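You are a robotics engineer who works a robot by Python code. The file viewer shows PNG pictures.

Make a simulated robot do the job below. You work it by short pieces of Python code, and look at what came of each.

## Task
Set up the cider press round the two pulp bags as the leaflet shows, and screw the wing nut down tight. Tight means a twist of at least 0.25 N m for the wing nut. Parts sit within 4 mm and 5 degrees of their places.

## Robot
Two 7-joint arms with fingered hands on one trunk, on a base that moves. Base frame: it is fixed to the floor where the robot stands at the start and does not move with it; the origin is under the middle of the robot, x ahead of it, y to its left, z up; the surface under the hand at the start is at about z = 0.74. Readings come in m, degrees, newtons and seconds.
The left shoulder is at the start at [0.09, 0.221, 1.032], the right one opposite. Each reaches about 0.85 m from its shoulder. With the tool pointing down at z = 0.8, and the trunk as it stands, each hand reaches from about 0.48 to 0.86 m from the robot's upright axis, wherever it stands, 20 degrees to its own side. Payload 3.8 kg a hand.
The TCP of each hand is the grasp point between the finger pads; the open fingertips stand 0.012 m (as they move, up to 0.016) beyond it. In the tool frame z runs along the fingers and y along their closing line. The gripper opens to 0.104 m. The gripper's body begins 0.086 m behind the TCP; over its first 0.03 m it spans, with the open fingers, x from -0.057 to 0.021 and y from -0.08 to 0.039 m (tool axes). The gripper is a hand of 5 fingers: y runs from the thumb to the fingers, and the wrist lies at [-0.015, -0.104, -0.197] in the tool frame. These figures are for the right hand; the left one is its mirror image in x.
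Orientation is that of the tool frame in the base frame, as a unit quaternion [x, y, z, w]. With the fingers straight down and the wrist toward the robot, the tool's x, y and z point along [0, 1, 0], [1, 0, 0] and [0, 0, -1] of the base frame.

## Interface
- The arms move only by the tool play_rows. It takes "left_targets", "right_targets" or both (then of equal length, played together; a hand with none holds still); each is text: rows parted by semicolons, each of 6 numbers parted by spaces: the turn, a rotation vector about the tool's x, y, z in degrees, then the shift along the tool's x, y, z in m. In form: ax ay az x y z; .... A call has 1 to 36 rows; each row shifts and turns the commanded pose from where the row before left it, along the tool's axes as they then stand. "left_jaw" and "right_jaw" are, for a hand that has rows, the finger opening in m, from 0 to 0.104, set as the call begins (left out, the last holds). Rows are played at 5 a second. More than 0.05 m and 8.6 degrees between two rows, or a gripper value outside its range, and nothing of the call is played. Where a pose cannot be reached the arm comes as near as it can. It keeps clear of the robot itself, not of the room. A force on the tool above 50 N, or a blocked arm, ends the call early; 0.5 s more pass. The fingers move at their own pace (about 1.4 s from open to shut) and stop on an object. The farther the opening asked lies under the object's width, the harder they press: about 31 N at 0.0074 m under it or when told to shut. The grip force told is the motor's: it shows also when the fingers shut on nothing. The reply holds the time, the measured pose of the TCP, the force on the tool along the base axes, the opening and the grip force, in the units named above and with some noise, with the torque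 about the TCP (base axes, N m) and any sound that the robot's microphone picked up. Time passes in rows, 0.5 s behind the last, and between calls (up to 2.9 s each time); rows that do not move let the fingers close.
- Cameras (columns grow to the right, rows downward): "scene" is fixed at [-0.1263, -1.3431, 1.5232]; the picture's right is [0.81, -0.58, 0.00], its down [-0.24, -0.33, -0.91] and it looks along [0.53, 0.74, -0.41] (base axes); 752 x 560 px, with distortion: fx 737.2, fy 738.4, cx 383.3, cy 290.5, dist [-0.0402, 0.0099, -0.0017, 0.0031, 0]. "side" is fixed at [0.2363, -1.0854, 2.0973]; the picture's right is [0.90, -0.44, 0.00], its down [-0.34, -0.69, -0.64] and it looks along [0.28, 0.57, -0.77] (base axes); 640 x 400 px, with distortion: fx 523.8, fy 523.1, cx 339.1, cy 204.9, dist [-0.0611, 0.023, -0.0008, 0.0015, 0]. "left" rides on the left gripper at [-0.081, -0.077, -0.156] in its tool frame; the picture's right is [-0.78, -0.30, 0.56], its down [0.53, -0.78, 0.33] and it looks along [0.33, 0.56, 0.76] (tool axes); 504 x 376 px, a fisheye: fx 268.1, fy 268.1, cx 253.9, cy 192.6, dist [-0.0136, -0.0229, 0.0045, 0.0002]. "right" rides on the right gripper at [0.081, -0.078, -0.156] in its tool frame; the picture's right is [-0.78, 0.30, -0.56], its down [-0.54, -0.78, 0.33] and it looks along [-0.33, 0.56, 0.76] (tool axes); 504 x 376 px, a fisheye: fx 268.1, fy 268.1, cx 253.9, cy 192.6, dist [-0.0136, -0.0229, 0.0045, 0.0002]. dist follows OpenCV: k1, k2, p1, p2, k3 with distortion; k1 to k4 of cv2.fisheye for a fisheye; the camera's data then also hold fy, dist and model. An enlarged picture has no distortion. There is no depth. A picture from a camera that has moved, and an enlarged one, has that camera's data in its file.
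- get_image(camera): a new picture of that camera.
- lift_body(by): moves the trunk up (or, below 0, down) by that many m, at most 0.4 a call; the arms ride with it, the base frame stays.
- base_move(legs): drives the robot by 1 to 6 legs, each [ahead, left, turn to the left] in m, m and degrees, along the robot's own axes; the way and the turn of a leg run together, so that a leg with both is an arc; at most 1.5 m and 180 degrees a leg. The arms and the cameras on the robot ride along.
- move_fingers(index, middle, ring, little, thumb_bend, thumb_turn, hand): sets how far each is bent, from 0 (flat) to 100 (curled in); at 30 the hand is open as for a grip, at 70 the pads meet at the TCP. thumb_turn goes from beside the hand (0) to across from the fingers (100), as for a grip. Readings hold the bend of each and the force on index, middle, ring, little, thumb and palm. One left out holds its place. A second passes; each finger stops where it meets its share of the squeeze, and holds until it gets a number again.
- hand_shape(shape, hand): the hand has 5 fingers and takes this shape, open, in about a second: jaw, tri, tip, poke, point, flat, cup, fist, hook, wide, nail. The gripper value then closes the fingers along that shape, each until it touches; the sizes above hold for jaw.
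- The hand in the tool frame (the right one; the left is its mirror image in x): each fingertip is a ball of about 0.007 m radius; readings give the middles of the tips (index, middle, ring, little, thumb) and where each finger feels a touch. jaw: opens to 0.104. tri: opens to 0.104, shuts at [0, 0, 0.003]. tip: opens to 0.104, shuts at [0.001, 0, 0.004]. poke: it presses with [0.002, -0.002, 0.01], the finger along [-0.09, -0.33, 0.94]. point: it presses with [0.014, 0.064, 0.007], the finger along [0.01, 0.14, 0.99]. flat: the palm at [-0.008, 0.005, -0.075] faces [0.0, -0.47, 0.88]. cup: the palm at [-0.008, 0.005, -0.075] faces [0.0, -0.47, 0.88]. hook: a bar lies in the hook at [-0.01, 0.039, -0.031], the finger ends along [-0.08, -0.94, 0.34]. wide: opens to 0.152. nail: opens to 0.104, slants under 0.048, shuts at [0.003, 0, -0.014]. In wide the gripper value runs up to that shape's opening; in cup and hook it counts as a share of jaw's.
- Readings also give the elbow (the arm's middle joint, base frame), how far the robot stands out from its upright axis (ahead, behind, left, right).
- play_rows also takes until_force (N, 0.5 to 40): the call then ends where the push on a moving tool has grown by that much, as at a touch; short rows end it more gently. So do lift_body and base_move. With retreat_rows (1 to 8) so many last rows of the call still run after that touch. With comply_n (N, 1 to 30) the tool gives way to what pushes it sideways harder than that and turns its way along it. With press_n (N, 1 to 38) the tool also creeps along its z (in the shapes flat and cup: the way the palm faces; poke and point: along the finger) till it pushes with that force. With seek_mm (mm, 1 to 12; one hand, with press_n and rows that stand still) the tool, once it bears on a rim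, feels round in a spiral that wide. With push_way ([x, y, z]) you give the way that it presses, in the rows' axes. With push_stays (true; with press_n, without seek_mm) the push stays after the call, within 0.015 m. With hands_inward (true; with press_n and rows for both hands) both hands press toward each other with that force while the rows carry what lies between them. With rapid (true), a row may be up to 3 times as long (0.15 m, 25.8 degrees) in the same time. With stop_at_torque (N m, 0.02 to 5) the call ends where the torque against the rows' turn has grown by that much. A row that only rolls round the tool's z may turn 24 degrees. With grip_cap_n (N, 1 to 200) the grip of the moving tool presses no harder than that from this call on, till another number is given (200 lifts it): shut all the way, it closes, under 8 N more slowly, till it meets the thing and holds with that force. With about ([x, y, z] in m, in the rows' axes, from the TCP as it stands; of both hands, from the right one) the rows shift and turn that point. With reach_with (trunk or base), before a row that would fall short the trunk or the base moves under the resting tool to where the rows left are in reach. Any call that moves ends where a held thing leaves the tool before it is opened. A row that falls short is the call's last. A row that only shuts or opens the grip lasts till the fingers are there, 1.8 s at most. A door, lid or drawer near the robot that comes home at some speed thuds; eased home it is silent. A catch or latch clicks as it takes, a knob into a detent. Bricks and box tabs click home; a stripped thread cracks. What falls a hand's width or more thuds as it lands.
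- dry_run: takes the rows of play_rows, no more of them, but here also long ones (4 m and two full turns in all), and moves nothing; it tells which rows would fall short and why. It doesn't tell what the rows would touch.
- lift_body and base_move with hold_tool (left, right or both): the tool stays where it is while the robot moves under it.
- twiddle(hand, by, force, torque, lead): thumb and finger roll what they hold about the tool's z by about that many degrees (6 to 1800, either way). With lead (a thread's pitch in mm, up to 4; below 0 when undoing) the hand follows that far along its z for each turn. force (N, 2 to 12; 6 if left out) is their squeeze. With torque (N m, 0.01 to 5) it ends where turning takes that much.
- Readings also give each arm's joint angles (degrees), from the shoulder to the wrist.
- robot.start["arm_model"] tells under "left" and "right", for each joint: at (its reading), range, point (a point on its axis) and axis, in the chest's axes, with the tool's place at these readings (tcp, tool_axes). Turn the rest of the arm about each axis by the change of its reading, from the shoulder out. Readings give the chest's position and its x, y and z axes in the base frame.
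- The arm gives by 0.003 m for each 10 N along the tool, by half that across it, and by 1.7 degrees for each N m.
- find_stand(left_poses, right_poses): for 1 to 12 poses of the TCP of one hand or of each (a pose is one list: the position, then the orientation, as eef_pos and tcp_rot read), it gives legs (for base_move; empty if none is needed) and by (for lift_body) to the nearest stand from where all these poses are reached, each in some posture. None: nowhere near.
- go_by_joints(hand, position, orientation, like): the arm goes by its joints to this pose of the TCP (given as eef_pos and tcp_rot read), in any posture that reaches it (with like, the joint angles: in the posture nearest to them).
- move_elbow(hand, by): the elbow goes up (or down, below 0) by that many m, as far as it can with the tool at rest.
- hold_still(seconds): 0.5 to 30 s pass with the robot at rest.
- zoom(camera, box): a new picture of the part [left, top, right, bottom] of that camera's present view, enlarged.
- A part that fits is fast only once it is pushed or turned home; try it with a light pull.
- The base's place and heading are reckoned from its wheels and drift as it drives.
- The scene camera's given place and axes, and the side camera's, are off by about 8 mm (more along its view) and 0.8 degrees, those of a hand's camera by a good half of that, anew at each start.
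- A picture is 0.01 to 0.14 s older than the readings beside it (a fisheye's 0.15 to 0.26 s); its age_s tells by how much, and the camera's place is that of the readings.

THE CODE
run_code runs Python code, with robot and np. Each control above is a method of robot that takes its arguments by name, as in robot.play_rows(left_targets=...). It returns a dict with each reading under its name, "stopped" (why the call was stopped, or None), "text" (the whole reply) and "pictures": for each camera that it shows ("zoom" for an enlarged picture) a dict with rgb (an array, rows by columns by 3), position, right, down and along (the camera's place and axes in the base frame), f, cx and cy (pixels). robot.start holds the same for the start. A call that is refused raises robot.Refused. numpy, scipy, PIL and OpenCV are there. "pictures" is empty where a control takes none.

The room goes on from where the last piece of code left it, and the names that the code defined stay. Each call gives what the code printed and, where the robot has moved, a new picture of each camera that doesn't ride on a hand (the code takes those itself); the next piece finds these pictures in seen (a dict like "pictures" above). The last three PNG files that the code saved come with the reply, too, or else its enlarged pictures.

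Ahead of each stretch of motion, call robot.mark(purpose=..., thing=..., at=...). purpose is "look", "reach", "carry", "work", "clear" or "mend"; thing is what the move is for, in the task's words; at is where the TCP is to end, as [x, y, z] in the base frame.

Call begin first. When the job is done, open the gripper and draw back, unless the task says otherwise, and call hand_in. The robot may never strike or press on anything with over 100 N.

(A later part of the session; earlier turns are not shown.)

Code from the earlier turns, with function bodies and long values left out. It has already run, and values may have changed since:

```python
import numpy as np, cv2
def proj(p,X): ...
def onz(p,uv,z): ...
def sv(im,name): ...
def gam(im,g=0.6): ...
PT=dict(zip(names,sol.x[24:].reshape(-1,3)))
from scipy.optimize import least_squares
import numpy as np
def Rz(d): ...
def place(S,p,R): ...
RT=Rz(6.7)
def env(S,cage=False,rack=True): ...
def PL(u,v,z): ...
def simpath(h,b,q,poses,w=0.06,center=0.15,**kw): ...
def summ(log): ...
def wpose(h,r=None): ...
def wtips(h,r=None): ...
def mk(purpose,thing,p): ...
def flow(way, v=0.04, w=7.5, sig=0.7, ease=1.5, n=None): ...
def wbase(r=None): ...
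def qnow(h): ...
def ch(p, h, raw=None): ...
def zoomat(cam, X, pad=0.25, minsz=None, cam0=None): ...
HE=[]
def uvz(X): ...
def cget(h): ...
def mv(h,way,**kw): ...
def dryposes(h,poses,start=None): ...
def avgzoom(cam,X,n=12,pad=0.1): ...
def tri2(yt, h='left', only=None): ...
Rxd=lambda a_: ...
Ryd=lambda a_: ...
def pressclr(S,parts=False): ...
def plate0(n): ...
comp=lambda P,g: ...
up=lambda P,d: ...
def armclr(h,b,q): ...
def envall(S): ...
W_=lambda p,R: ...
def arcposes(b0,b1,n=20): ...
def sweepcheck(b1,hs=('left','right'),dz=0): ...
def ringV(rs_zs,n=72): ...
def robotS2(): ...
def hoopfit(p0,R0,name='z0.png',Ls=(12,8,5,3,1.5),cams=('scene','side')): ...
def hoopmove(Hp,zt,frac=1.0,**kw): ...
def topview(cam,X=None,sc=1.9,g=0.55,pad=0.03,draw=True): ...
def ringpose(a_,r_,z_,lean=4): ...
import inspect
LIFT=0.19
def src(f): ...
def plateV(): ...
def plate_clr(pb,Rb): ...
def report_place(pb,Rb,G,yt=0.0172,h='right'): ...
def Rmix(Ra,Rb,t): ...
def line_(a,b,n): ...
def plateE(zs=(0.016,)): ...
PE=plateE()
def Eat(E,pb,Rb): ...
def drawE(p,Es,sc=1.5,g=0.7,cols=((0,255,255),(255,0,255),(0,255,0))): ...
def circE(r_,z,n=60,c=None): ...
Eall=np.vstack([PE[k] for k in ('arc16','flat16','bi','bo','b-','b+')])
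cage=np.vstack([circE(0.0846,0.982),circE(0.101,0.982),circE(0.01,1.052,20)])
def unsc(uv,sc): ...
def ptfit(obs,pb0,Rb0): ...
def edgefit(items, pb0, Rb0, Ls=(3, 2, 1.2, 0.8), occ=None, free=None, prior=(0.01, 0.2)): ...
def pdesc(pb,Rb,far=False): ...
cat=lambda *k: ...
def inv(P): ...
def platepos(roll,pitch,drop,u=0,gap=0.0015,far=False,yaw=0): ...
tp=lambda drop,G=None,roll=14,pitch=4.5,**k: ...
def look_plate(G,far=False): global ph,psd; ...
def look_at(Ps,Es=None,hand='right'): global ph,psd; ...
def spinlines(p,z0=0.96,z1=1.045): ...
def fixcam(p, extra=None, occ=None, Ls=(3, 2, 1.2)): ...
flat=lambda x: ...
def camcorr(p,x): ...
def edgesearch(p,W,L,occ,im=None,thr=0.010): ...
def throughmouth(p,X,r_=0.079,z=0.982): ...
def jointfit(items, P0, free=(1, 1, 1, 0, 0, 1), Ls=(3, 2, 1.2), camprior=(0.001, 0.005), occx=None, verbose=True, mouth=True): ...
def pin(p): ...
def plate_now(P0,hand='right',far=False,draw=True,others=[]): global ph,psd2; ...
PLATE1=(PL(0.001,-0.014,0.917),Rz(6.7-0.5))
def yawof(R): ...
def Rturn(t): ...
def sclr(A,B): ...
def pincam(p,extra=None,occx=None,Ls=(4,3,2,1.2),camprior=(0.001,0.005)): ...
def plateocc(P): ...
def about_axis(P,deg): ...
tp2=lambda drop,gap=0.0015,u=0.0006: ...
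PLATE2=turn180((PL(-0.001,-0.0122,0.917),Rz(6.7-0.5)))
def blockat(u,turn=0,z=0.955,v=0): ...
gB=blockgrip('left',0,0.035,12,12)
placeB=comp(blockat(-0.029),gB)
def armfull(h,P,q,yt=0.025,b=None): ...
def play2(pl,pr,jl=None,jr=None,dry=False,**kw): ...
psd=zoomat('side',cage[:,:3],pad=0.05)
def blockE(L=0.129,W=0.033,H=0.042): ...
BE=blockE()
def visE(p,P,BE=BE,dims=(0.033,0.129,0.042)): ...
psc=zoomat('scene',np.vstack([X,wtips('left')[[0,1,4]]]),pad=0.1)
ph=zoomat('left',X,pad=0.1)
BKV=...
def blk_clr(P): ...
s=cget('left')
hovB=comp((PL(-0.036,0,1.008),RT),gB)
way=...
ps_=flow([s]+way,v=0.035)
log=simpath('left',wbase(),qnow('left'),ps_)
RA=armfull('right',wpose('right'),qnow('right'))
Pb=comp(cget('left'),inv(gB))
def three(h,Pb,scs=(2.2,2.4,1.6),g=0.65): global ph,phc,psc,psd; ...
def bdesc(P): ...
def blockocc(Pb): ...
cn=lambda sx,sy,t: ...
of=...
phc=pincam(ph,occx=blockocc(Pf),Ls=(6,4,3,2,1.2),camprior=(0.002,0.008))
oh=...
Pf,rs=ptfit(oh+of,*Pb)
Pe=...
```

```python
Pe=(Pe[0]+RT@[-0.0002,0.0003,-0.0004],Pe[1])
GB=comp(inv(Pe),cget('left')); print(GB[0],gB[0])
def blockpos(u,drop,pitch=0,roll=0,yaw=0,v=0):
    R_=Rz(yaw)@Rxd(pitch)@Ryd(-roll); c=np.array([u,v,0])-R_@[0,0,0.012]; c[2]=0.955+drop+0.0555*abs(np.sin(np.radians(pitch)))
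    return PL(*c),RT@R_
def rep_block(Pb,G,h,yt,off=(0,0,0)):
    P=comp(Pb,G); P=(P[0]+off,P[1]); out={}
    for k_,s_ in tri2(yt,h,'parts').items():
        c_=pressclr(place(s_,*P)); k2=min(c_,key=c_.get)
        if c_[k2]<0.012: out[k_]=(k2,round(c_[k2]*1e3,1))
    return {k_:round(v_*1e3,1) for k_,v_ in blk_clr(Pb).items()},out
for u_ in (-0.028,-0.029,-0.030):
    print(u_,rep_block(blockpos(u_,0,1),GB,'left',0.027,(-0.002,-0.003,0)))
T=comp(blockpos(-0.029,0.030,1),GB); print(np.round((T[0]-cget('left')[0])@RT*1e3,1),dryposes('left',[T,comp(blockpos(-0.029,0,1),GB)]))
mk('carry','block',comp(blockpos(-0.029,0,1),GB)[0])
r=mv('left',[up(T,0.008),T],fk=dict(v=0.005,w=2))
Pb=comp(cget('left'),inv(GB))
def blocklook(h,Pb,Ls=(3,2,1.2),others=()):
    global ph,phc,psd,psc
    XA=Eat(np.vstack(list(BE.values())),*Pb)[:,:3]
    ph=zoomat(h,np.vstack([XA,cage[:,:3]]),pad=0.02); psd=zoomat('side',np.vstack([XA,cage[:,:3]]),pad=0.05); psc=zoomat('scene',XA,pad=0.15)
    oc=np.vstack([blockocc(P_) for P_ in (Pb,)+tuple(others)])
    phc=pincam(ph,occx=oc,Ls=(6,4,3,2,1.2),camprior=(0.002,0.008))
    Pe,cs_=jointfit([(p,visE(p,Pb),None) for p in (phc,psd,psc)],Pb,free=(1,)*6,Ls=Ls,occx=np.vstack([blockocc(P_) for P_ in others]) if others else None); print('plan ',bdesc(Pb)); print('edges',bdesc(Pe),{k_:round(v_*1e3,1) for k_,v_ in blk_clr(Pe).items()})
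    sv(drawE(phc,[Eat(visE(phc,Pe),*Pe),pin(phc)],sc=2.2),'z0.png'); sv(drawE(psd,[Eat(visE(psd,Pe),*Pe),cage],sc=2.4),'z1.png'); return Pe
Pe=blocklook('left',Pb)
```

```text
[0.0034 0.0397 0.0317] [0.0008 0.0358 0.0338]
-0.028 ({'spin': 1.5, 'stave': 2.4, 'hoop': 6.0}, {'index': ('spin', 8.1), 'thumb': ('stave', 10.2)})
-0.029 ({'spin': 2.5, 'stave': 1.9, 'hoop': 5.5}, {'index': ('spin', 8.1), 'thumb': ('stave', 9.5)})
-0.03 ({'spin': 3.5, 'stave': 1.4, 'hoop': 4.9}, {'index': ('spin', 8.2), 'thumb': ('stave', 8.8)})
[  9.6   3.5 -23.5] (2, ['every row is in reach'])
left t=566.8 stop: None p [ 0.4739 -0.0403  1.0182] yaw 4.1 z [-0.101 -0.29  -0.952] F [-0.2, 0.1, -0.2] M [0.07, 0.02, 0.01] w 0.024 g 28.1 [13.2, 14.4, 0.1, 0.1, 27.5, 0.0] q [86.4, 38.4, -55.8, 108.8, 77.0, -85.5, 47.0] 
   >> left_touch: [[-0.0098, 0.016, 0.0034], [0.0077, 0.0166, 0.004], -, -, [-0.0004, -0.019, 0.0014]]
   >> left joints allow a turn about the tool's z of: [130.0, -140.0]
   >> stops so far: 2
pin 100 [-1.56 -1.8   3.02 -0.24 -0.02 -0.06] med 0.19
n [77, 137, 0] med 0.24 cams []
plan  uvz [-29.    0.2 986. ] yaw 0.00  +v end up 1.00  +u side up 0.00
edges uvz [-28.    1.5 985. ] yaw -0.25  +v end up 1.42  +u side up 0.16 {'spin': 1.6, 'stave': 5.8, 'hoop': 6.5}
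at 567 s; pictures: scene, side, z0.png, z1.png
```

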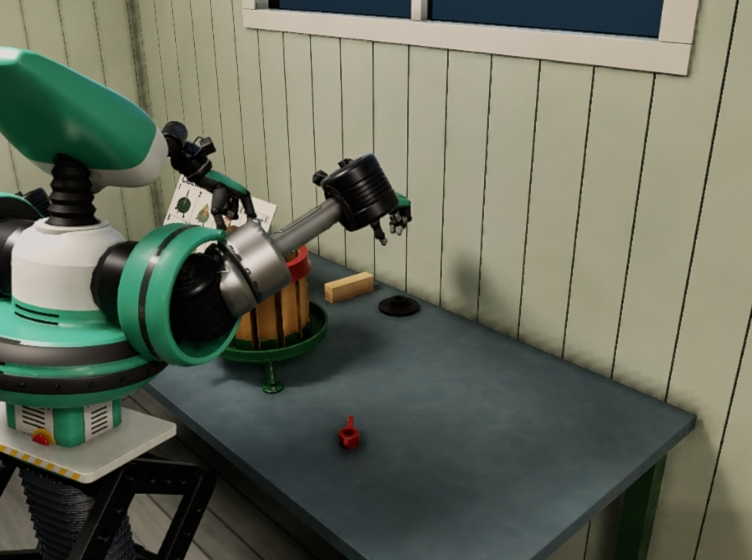

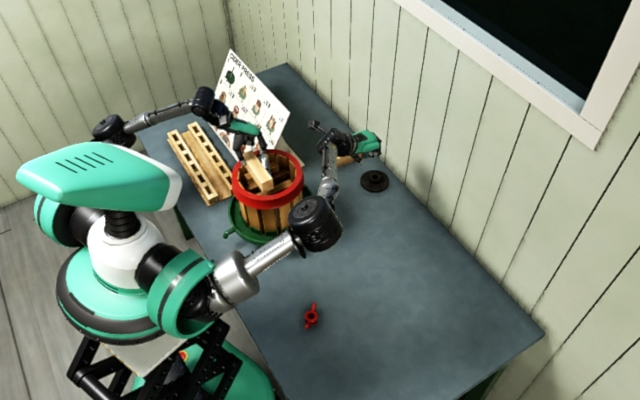

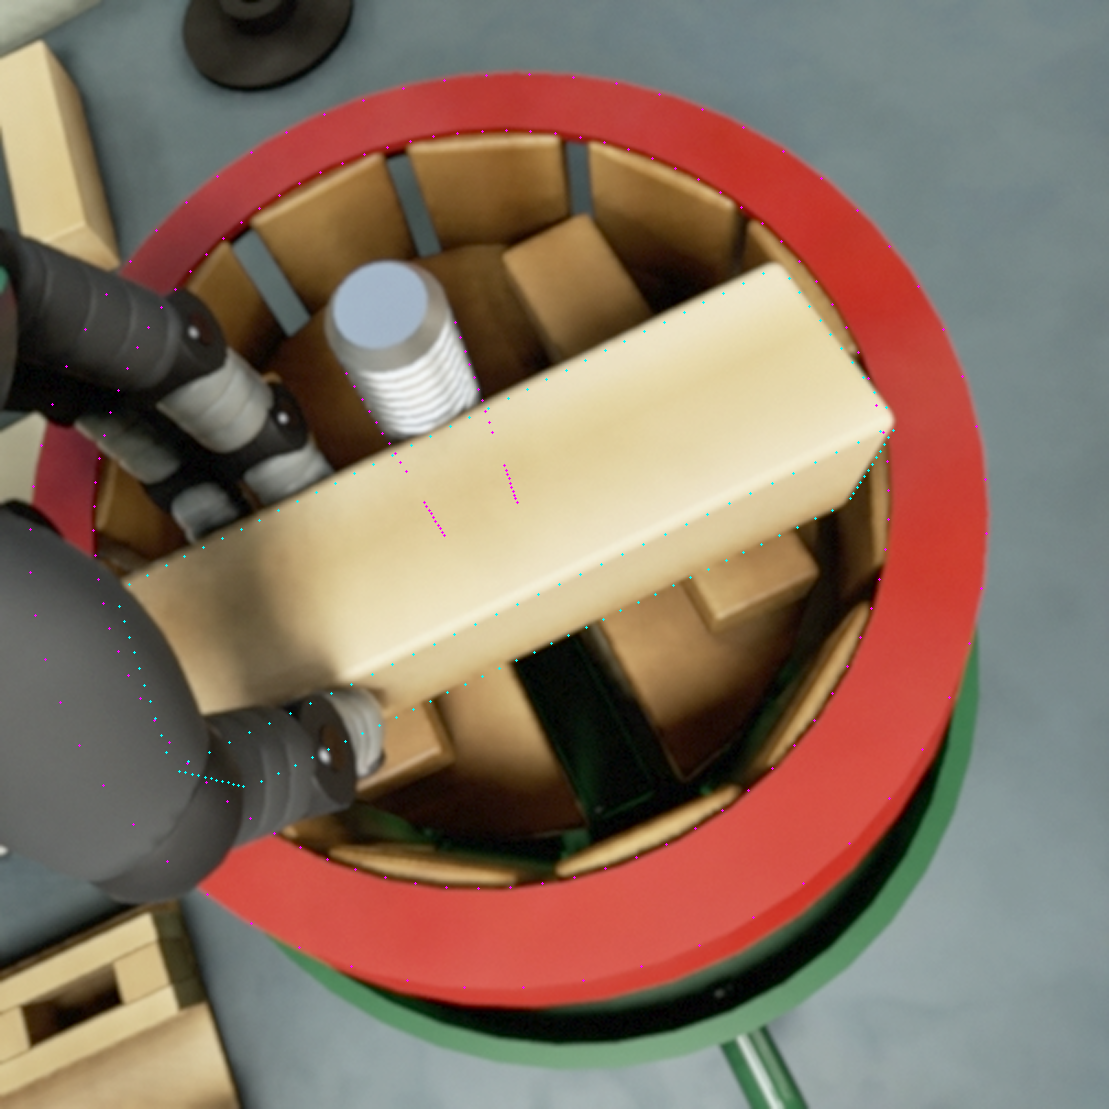

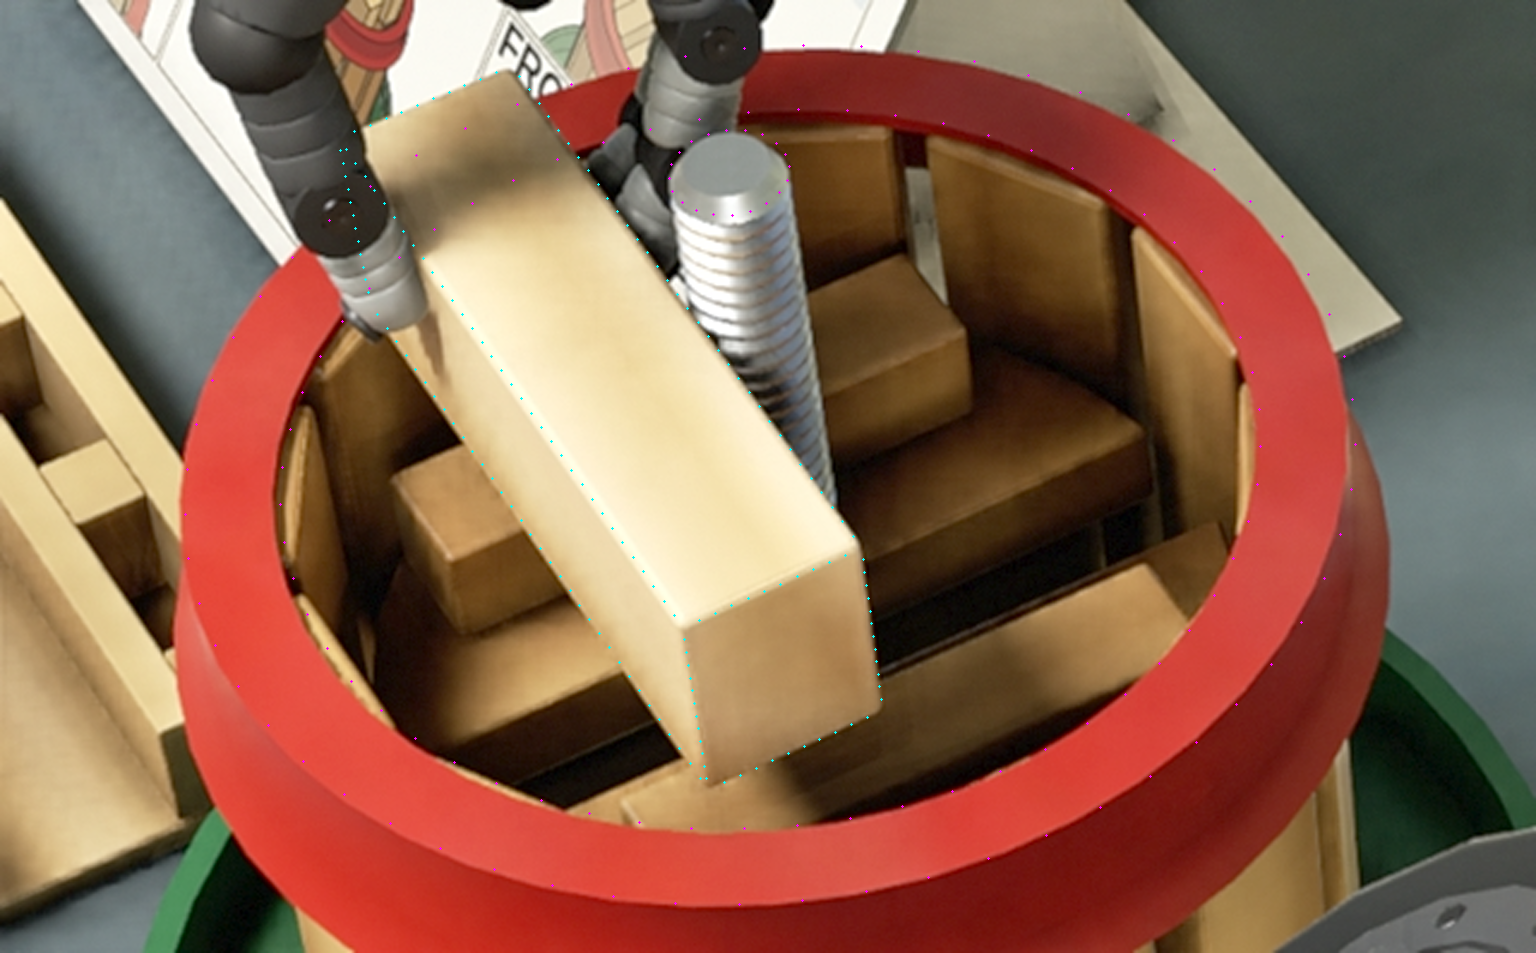

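```python
s=cget('left'); d_=RT@[-0.0012,-0.0013,0]
way=[(s[0]+d_+[0,0,-0.003],s[1],0.002),(s[0]+d_+[0,0,-0.024],s[1],0.005),(s[0]+d_+[0,0,-0.033],s[1],0.003)]
r=mv('left',way,fk=dict(v=0.005),until_force=3)
Pb=(Pe[0]+d_+[0,0,max(wpose('left')[0][2]-s[0][2],-0.030)],RT)
Pe2=blocklook('left',Pb)
```

```text
left t=569.5 stop: stopped in row 11 (left hand): the force on the tool changed by as much as was asked; the commanded pose now lies on the row's line, as far along as the tool got p [ 0.4727 -0.0419  0.9904] yaw 4.1 z [-0.101 -0.29  -0.952] F [0.0, -1.1, -1.3] M [0.02, 0.02, 0.03] w 0.0254 g 27.5 [12.4, 14.6, 0.0, 0.0, 27.0, 0.1] q [83.1, 39.6, -56.9, 110.7, 74.6, -83.0, 47.1] 
   >> left_touch: [[-0.0083, 0.0145, 0.0037], [0.0093, 0.0158, 0.0041], -, -, [-0.0007, -0.0184, 0.0026]]
   >> left joints allow a turn about the tool's z of: [130.0, -150.0]
   >> stops so far: 2
   >> stopped in row 11 (left hand): the force on the tool changed by as much as was asked; the commanded pose now lies on the row's line, as far along as the tool got
pin 109 [-2.15 -1.85  1.16 -0.24 -0.04 -0.05] med 0.21
n [75, 106, 0] med 0.31 cams []
plan  uvz [-29.2   0.2 957.1] yaw -0.00  +v end up 0.00  +u side up 0.00
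edges uvz [-30.3  -0.1 958.6] yaw -1.53  +v end up 0.60  +u side up 0.11 {'spin': 3.8, 'stave': 0.7, 'hoop': 4.0}
at 569 s; pictures: scene, side, z0.png, z1.png
```

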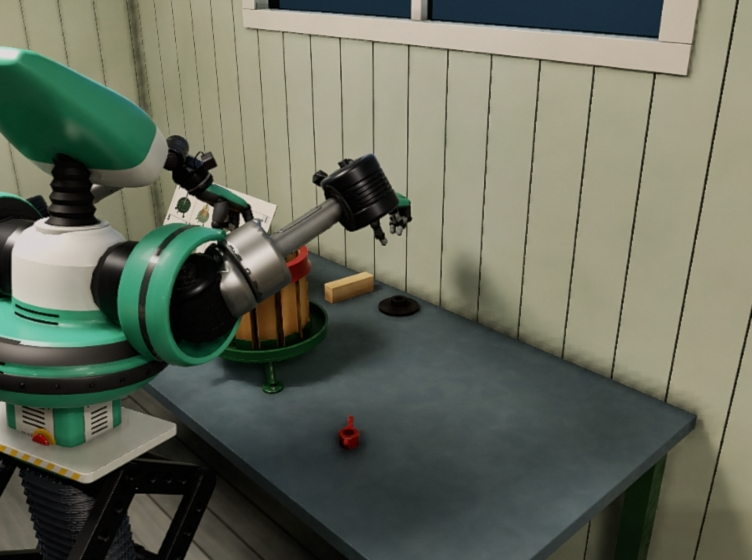

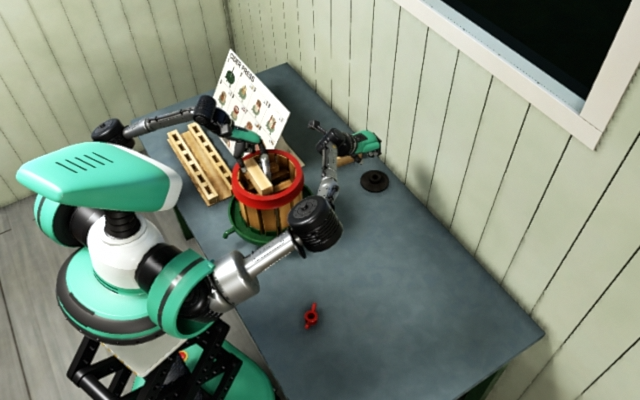

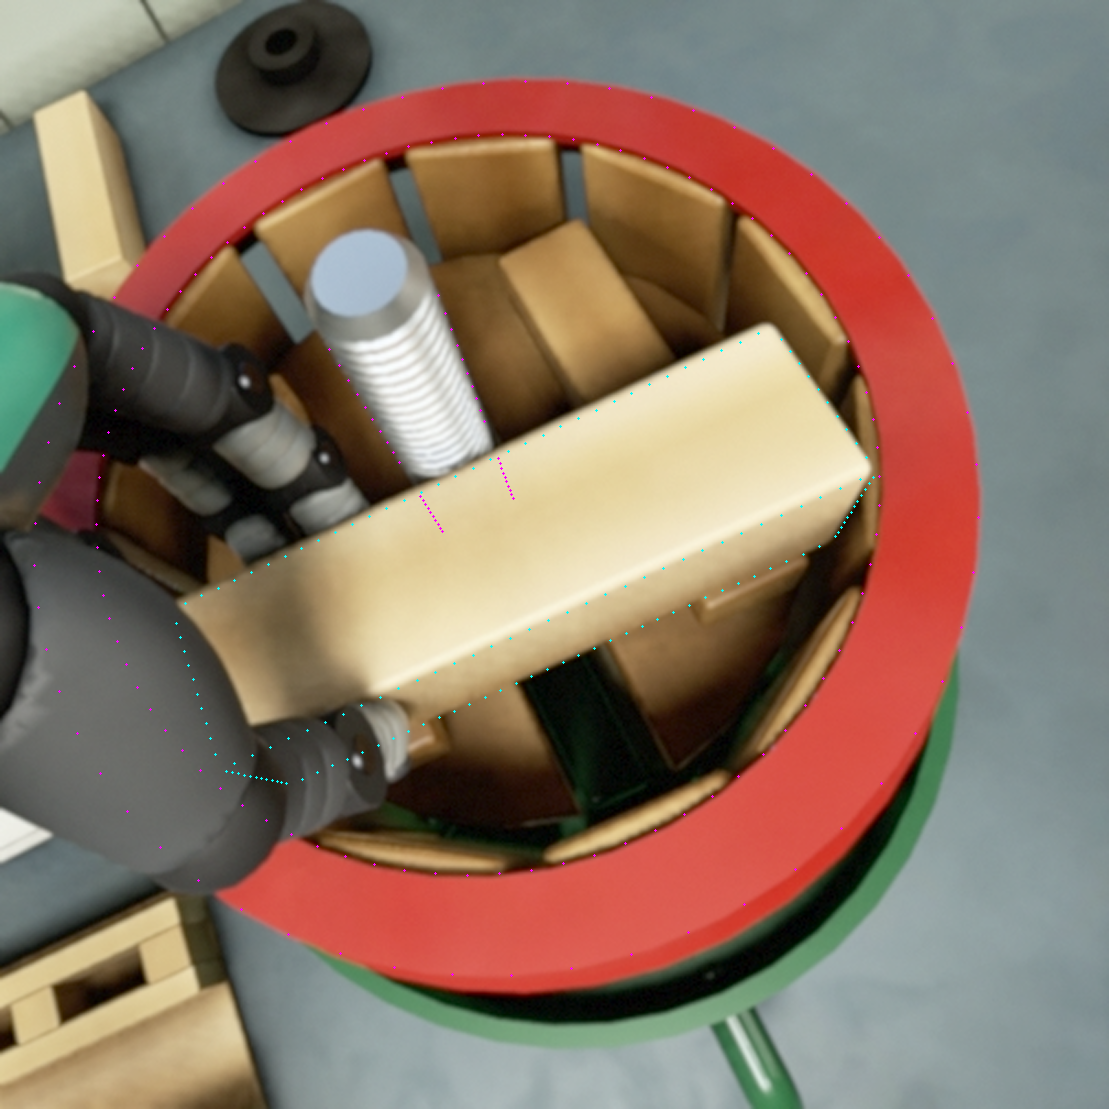

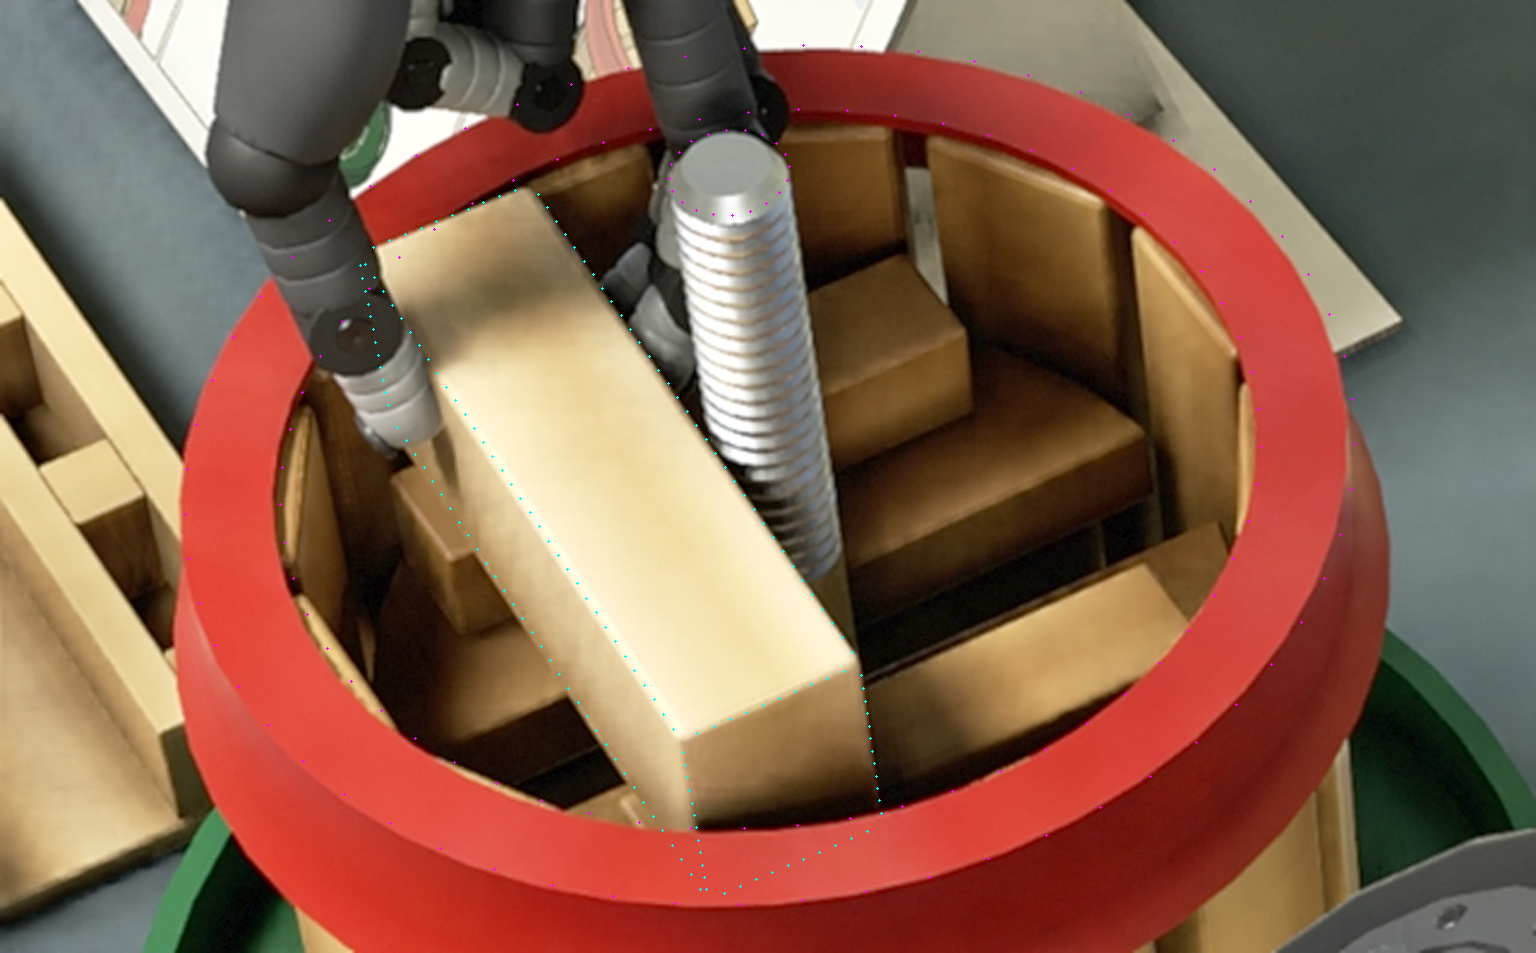

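```python
r=mv('left',[(cget('left')[0]+RT@[0.0006,0.0002,-0.003],cget('left')[1],0.0015)],hold=2,fk=dict(v=0.0015))
Pe2=blocklook('left',(PL(-0.0297,0,0.9558),Rz(6.7-1.2)))
```

```text
left t=570.7 stop: None p [ 0.4731 -0.0418  0.9899] yaw 4.2 z [-0.1   -0.288 -0.952] F [-1.2, -1.5, 4.6] M [-0.01, -0.01, -0.07] w 0.0253 g 27.9 [12.4, 14.2, 0.0, 0.0, 27.5, 0.0] q [82.9, 39.6, -56.9, 110.6, 74.5, -82.8, 46.9] 
   >> left_mean force: [-0.62, -0.34, 4.14]
   >> left_touch: [[-0.0093, 0.0157, 0.0043], [0.0078, 0.016, 0.0028], -, -, [0.0003, -0.0191, 0.0025]]
   >> right_mean force: [0.02, 0.13, 0.06]
   >> left joints allow a turn about the tool's z of: [130.0, -150.0]
   >> stops so far: 2
pin 107 [-1.51 -2.35  1.76 -0.27 -0.03 -0.06] med 0.18
n [74, 102, 0] med 0.30 cams []
plan  uvz [-29.7   0.  955.8] yaw -1.20  +v end up 0.00  +u side up 0.00
edges uvz [-29.8  -0.4 958.6] yaw -1.10  +v end up 0.54  +u side up 0.08 {'spin': 3.3, 'stave': 0.9, 'hoop': 4.3}
at 571 s; pictures: scene, side, z0.png, z1.png
```

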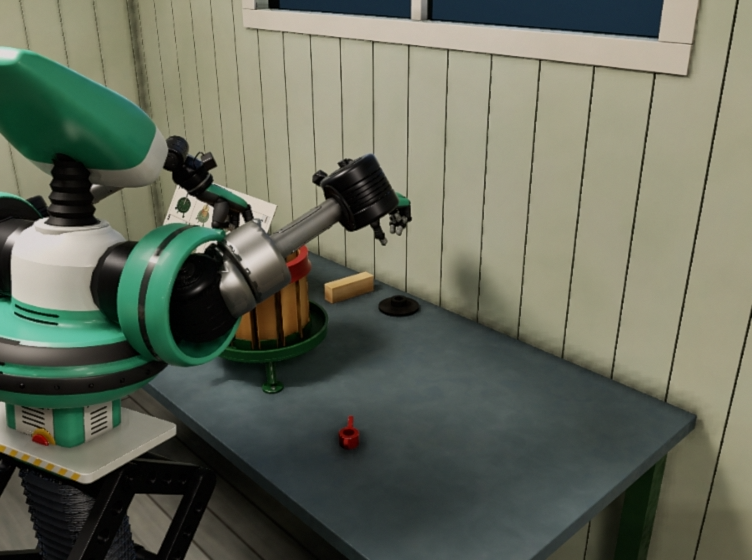

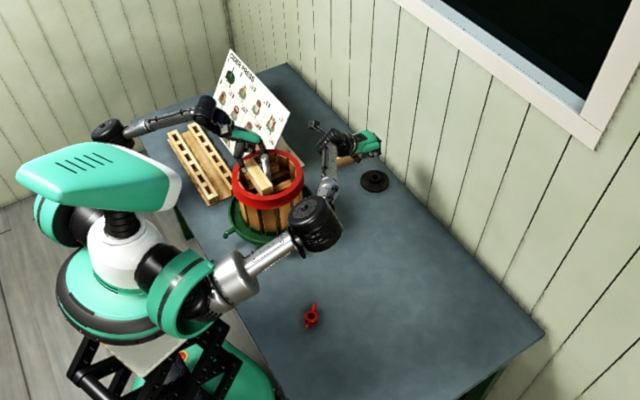

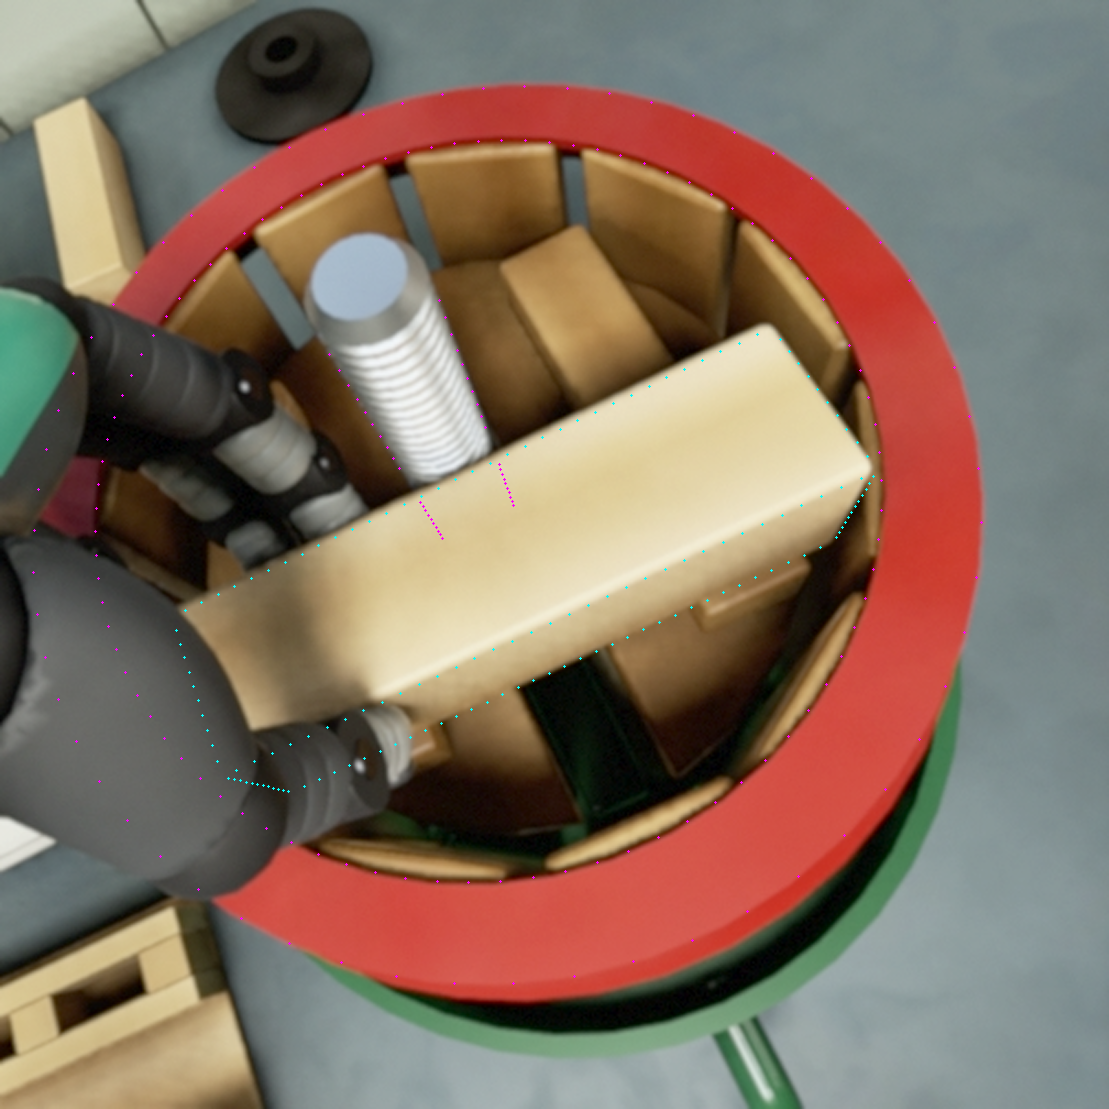

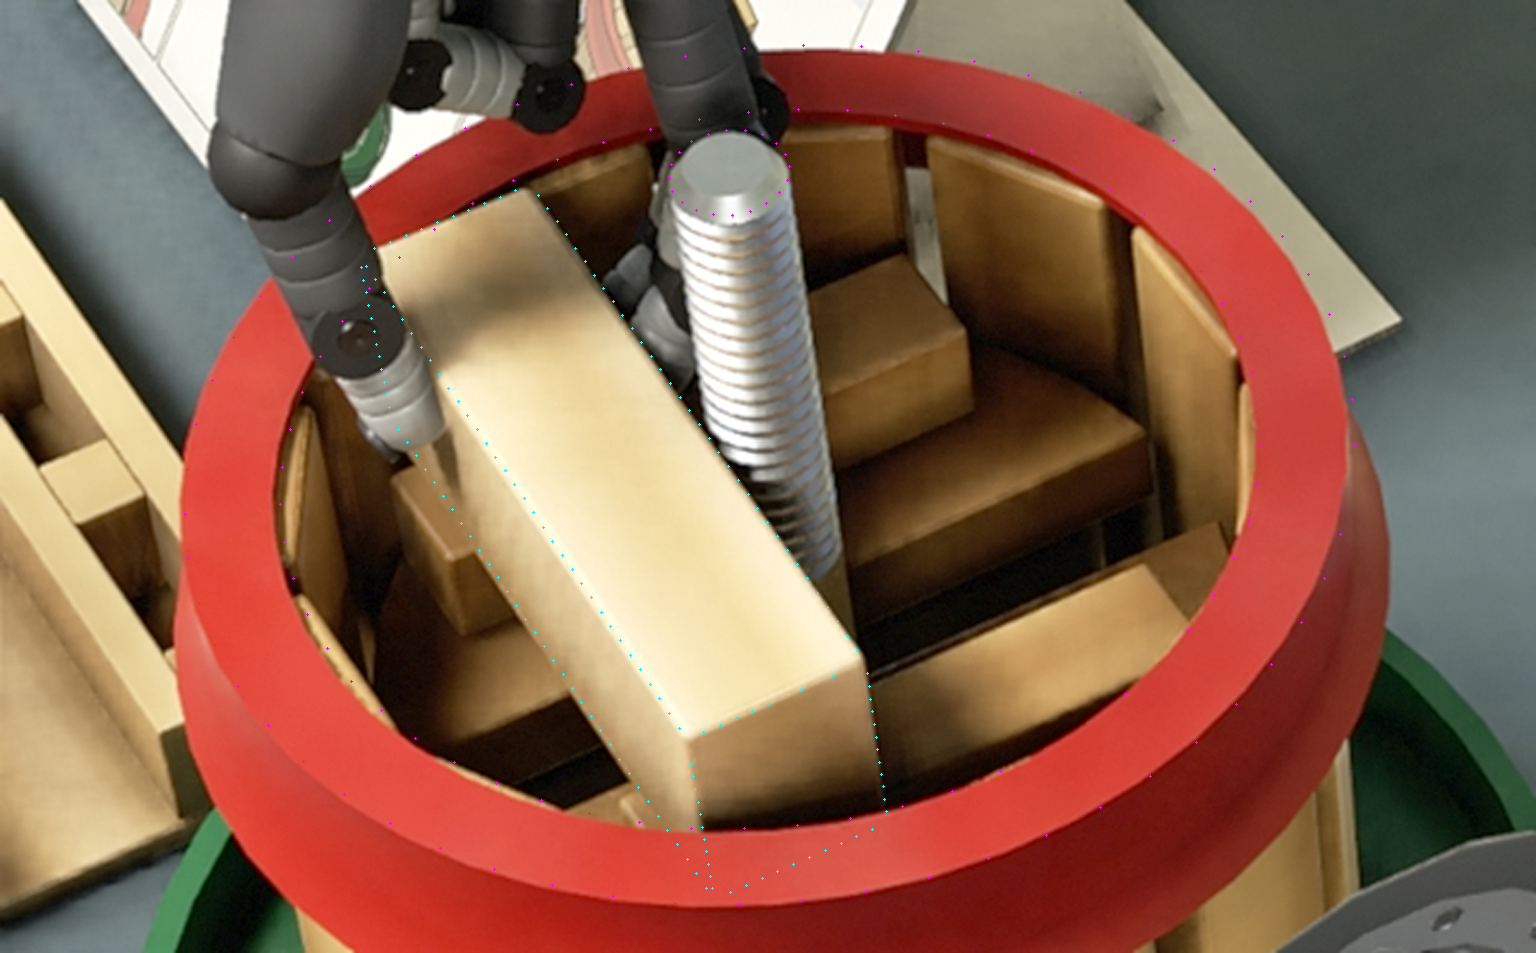

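```python
T_=wtips('left'); print('underside by fingertips',((T_[0,2]+T_[1,2])/2+T_[4,2])/2-0.0307, [np.round(uvz(PT[k])*1e3,1) for k in ('rib0a','rib0b','rib1a','rib1b')])
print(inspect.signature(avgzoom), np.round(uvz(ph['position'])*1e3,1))
Xr=np.array([PL(u_,v_,z_) for u_ in (-0.08,-0.04) for v_ in (-0.02,0.02) for z_ in (0.82,0.935)])
pz=avgzoom('left',Xr,pad=0.2) if True else None
print(pz.keys())
im=cv2.resize(np.ascontiguousarray(gam(pz['rgb'],0.35)),None,fx=2.2,fy=2.2,interpolation=cv2.INTER_CUBIC); sv(im,'z0.png')
Xs_=np.array([PL(u_,v_,z_) for u_ in (-0.01,0.01) for v_ in (-0.02,0.02) for z_ in (0.98,1.055)])
pz2=avgzoom('left',Xs_,pad=0.1); sv(cv2.resize(np.ascontiguousarray(gam(pz2['rgb'],1.0)),None,fx=2.2,fy=2.2,interpolation=cv2.INTER_CUBIC),'z1.png')
```

```text
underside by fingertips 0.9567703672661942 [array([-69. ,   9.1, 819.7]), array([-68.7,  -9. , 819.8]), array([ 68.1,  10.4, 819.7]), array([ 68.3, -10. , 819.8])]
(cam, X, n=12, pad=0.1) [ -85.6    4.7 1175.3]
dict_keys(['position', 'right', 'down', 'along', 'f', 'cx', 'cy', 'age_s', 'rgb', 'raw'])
at 571 s; pictures: z0.png, z1.png
```

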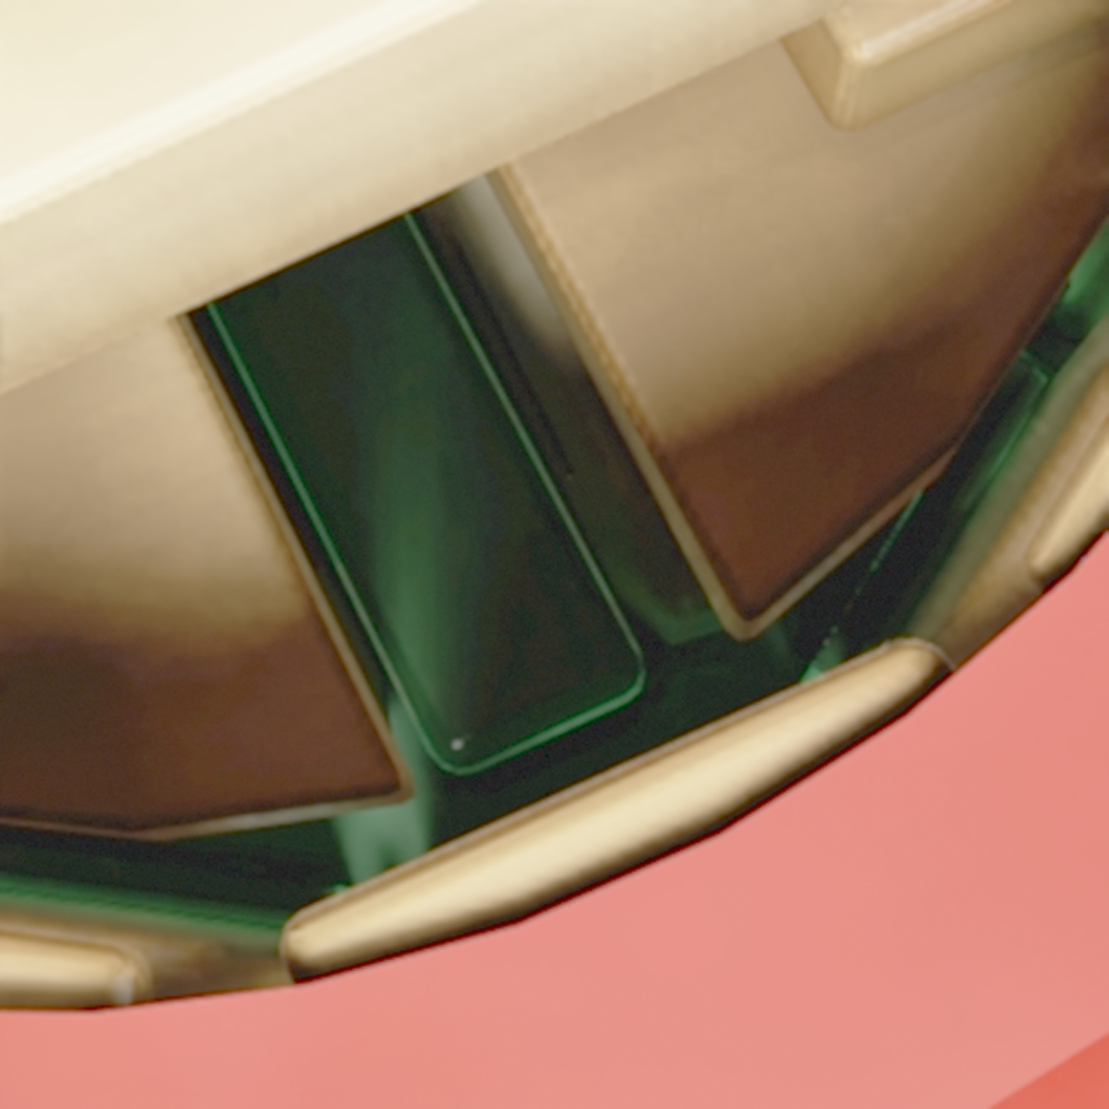

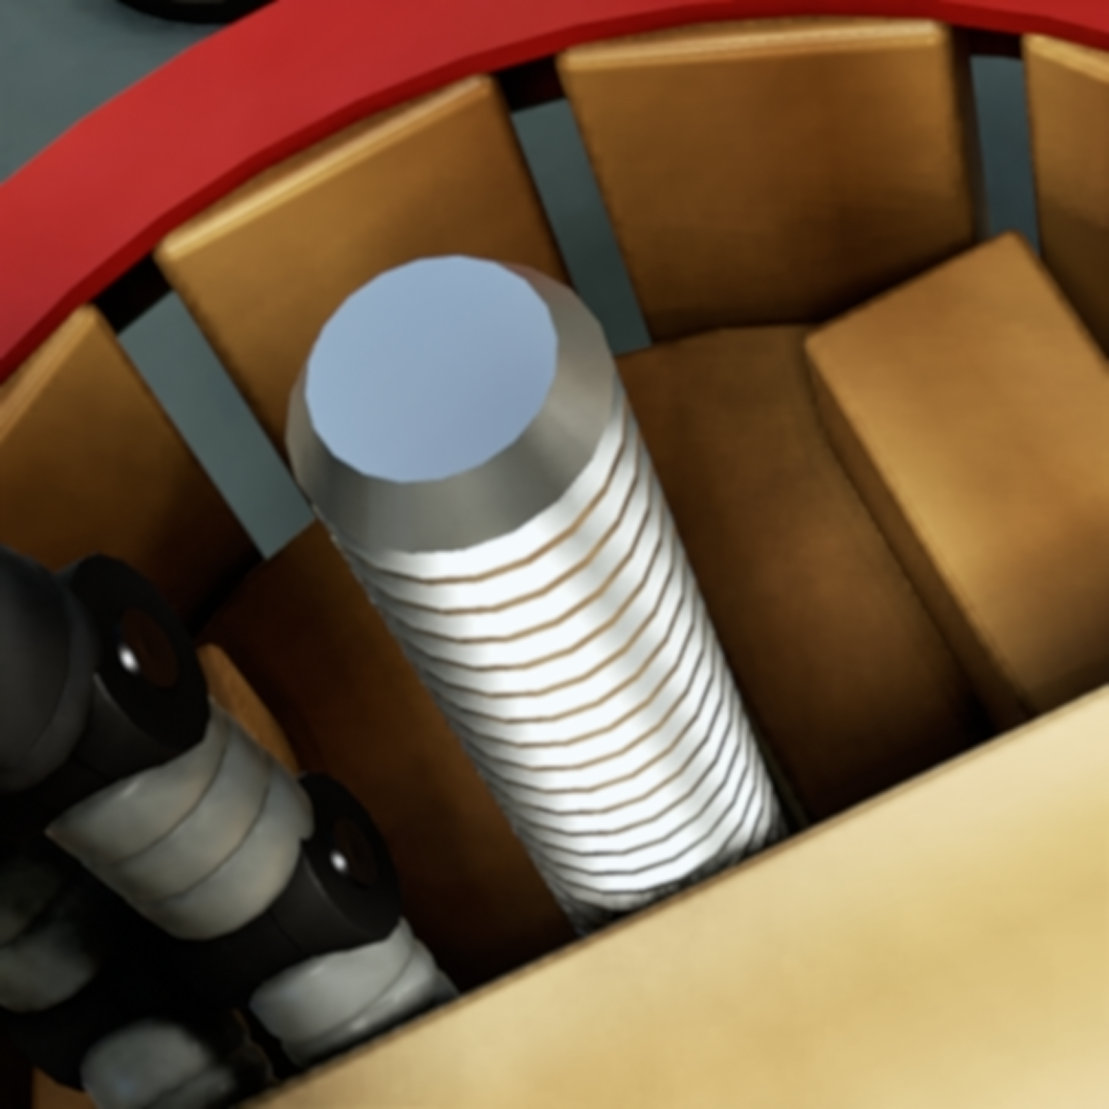

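```python
def bp_(p,uv,z,sc=2.2): return uvz(onz(p,unsc(uv,sc),z))*1e3
def meas(x):
    xx=np.r_[RT@[0,x[0],0],RT@[x[1],0,x[2]]]; a,b_=camcorr(pz,xx),camcorr(pz2,xx)
    rib=[(bp_(a,(212,305),0.8197)+bp_(a,(408,213),0.8197))/2,(bp_(a,(430,735),0.8197)+bp_(a,(632,645),0.8197))/2]
    sp=[bp_(b_,(432,368),1.052),(bp_(b_,(580,935),0.981)+bp_(b_,(785,835),0.981))/2]
    return rib,sp,a
s_=least_squares(lambda x: np.r_[[q[1] for q in meas(x)[0]+meas(x)[1]],x[0]/0.01,x[1]/0.05,x[2]/0.02],np.zeros(3),x_scale=[1e-3,1e-2,1e-2]); rib,sp,a=meas(s_.x)
print(s_.x,np.round(rib,1),np.round(sp,1),'rib width',bp_(a,(212,305),0.8197)[1]-bp_(a,(408,213),0.8197)[1])
print('P2 flat',bp_(a,(186,315),0.933),bp_(a,(409,780),0.933))
print('P1 flat top',bp_(a,(510,168),0.933),bp_(a,(740,615),0.933),'lower',bp_(a,(495,175),0.917),bp_(a,(728,632),0.917))
print('corners',bp_(a,(411,795),0.933),bp_(a,(748,632),0.933),'stave 180 inner top',bp_(a,(290,920),0.979),bp_(a,(900,635),0.979))
print('P2 arc',[np.round(np.hypot(*bp_(a,uv,0.933)[:2]),1) for uv in ((405,797),(150,838),(0,828))],'P1 arc',[np.round(np.hypot(*bp_(a,uv,0.933)[:2]),1) for uv in ((755,632),(950,450),(1100,225))])
# plate outline from the earlier close view of plate 2 on the table
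h_,st_,its,r_=[e for e in HE if e[0]=='right'][-1]; print(len(its),its[0][0].keys())
```

```text
[0. 0. 0.] [[-18.6   3.4 819.7]
 [-63.4   3.6 819.7]] [[   3.2    2.7 1052. ]
 [  -2.6    3.2  981. ]] rib width 21.700000000000003
P2 flat [-39.7  13.1 933. ] [-72.2  13.6 933. ]
P1 flat top [-40.4 -11.2 933. ] [-71.7 -10.1 933. ] lower [-37.4 -11.  917. ] [-71.5  -9.8 917. ]
corners [-73.   13.9 933. ] [-72.8 -10.  933. ] stave 180 inner top [-78.3  20.7 979. ] [-78.4 -13.9 979. ]
P2 arc [np.float64(74.4), np.float64(75.0), np.float64(75.2)] P1 arc [np.float64(73.7), np.float64(73.4), np.float64(73.6)]
1 dict_keys(['position', 'right', 'down', 'along', 'f', 'cx', 'cy', 'age_s', 'rgb'])
at 571 s; pictures: none, as the robot has not moved
```

```python
print([(e[0],e[1],len(e[2])) for e in HE[-8:]])
def Pfrom(raw,h='right'): return ch(raw,h)
for idx,key in ((-2,'P2'),):
    e=[e for e in HE if e[0]=='right'][-1]; p=ch(e[2][0][0],'right'); P0_=plate0('P2')
    Pf,_=jointfit([(p,cat('flat16','bi','bo','b-'),None)],P0_,free=(1,1,0,0,0,1),mouth=False,Ls=(3,2,1))
    an=np.linspace(0.17,np.pi-0.17,200); E=np.c_[0.077*np.cos(an),0.012-0.077*np.sin(an),np.full(200,0.016),-np.sin(an),-np.cos(an),np.zeros(200)]
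    sv(drawE(p,[Eat(np.vstack([E[::3],PE['flat16']]),*Pf)],sc=3,g=0.8),'z0.png')
    print(Pf[1].T@(p['position']-Pf[0]))
    pP2,PfP2=p,Pf
# top view of the plate's top plane
xs=np.arange(-0.085,0.085,0.0001); ys=np.arange(0.01,-0.075,-0.0001); XX,YY=np.meshgrid(xs,ys)
W=np.c_[XX.ravel(),YY.ravel(),np.full(XX.size,0.016)]@Pf[1].T+Pf[0]; uv=proj(p,W).reshape(*XX.shape,2).astype(np.float32)
im=cv2.remap(np.ascontiguousarray(p['rgb']),uv[...,0],uv[...,1],cv2.INTER_CUBIC); im=np.ascontiguousarray(gam(im,0.8))
for a_ in an[::2]: cv2.circle(im,(int(round((0.077*np.cos(a_)+0.085)*1e4)),int(round((0.01-0.012+0.077*np.sin(a_))*1e4))),1,(0,255,255),-1)
for x_ in np.arange(-0.076,0.077,0.004): cv2.circle(im,(int(round((x_+0.085)*1e4)),100),1,(0,255,255),-1)
sv(im,'z1.png')
```

```text
[('left', 8, 2), ('right', 8, 3), ('right', 8, 3), ('right', 8, 2), ('right', 8, 1), ('right', 8, 2), ('right', 8, 1), ('left', 8, 1)]
n [102] med 0.07 cams []
[-0.0416 -0.076   0.2846]
at 571 s; pictures: z0.png, z1.png
```

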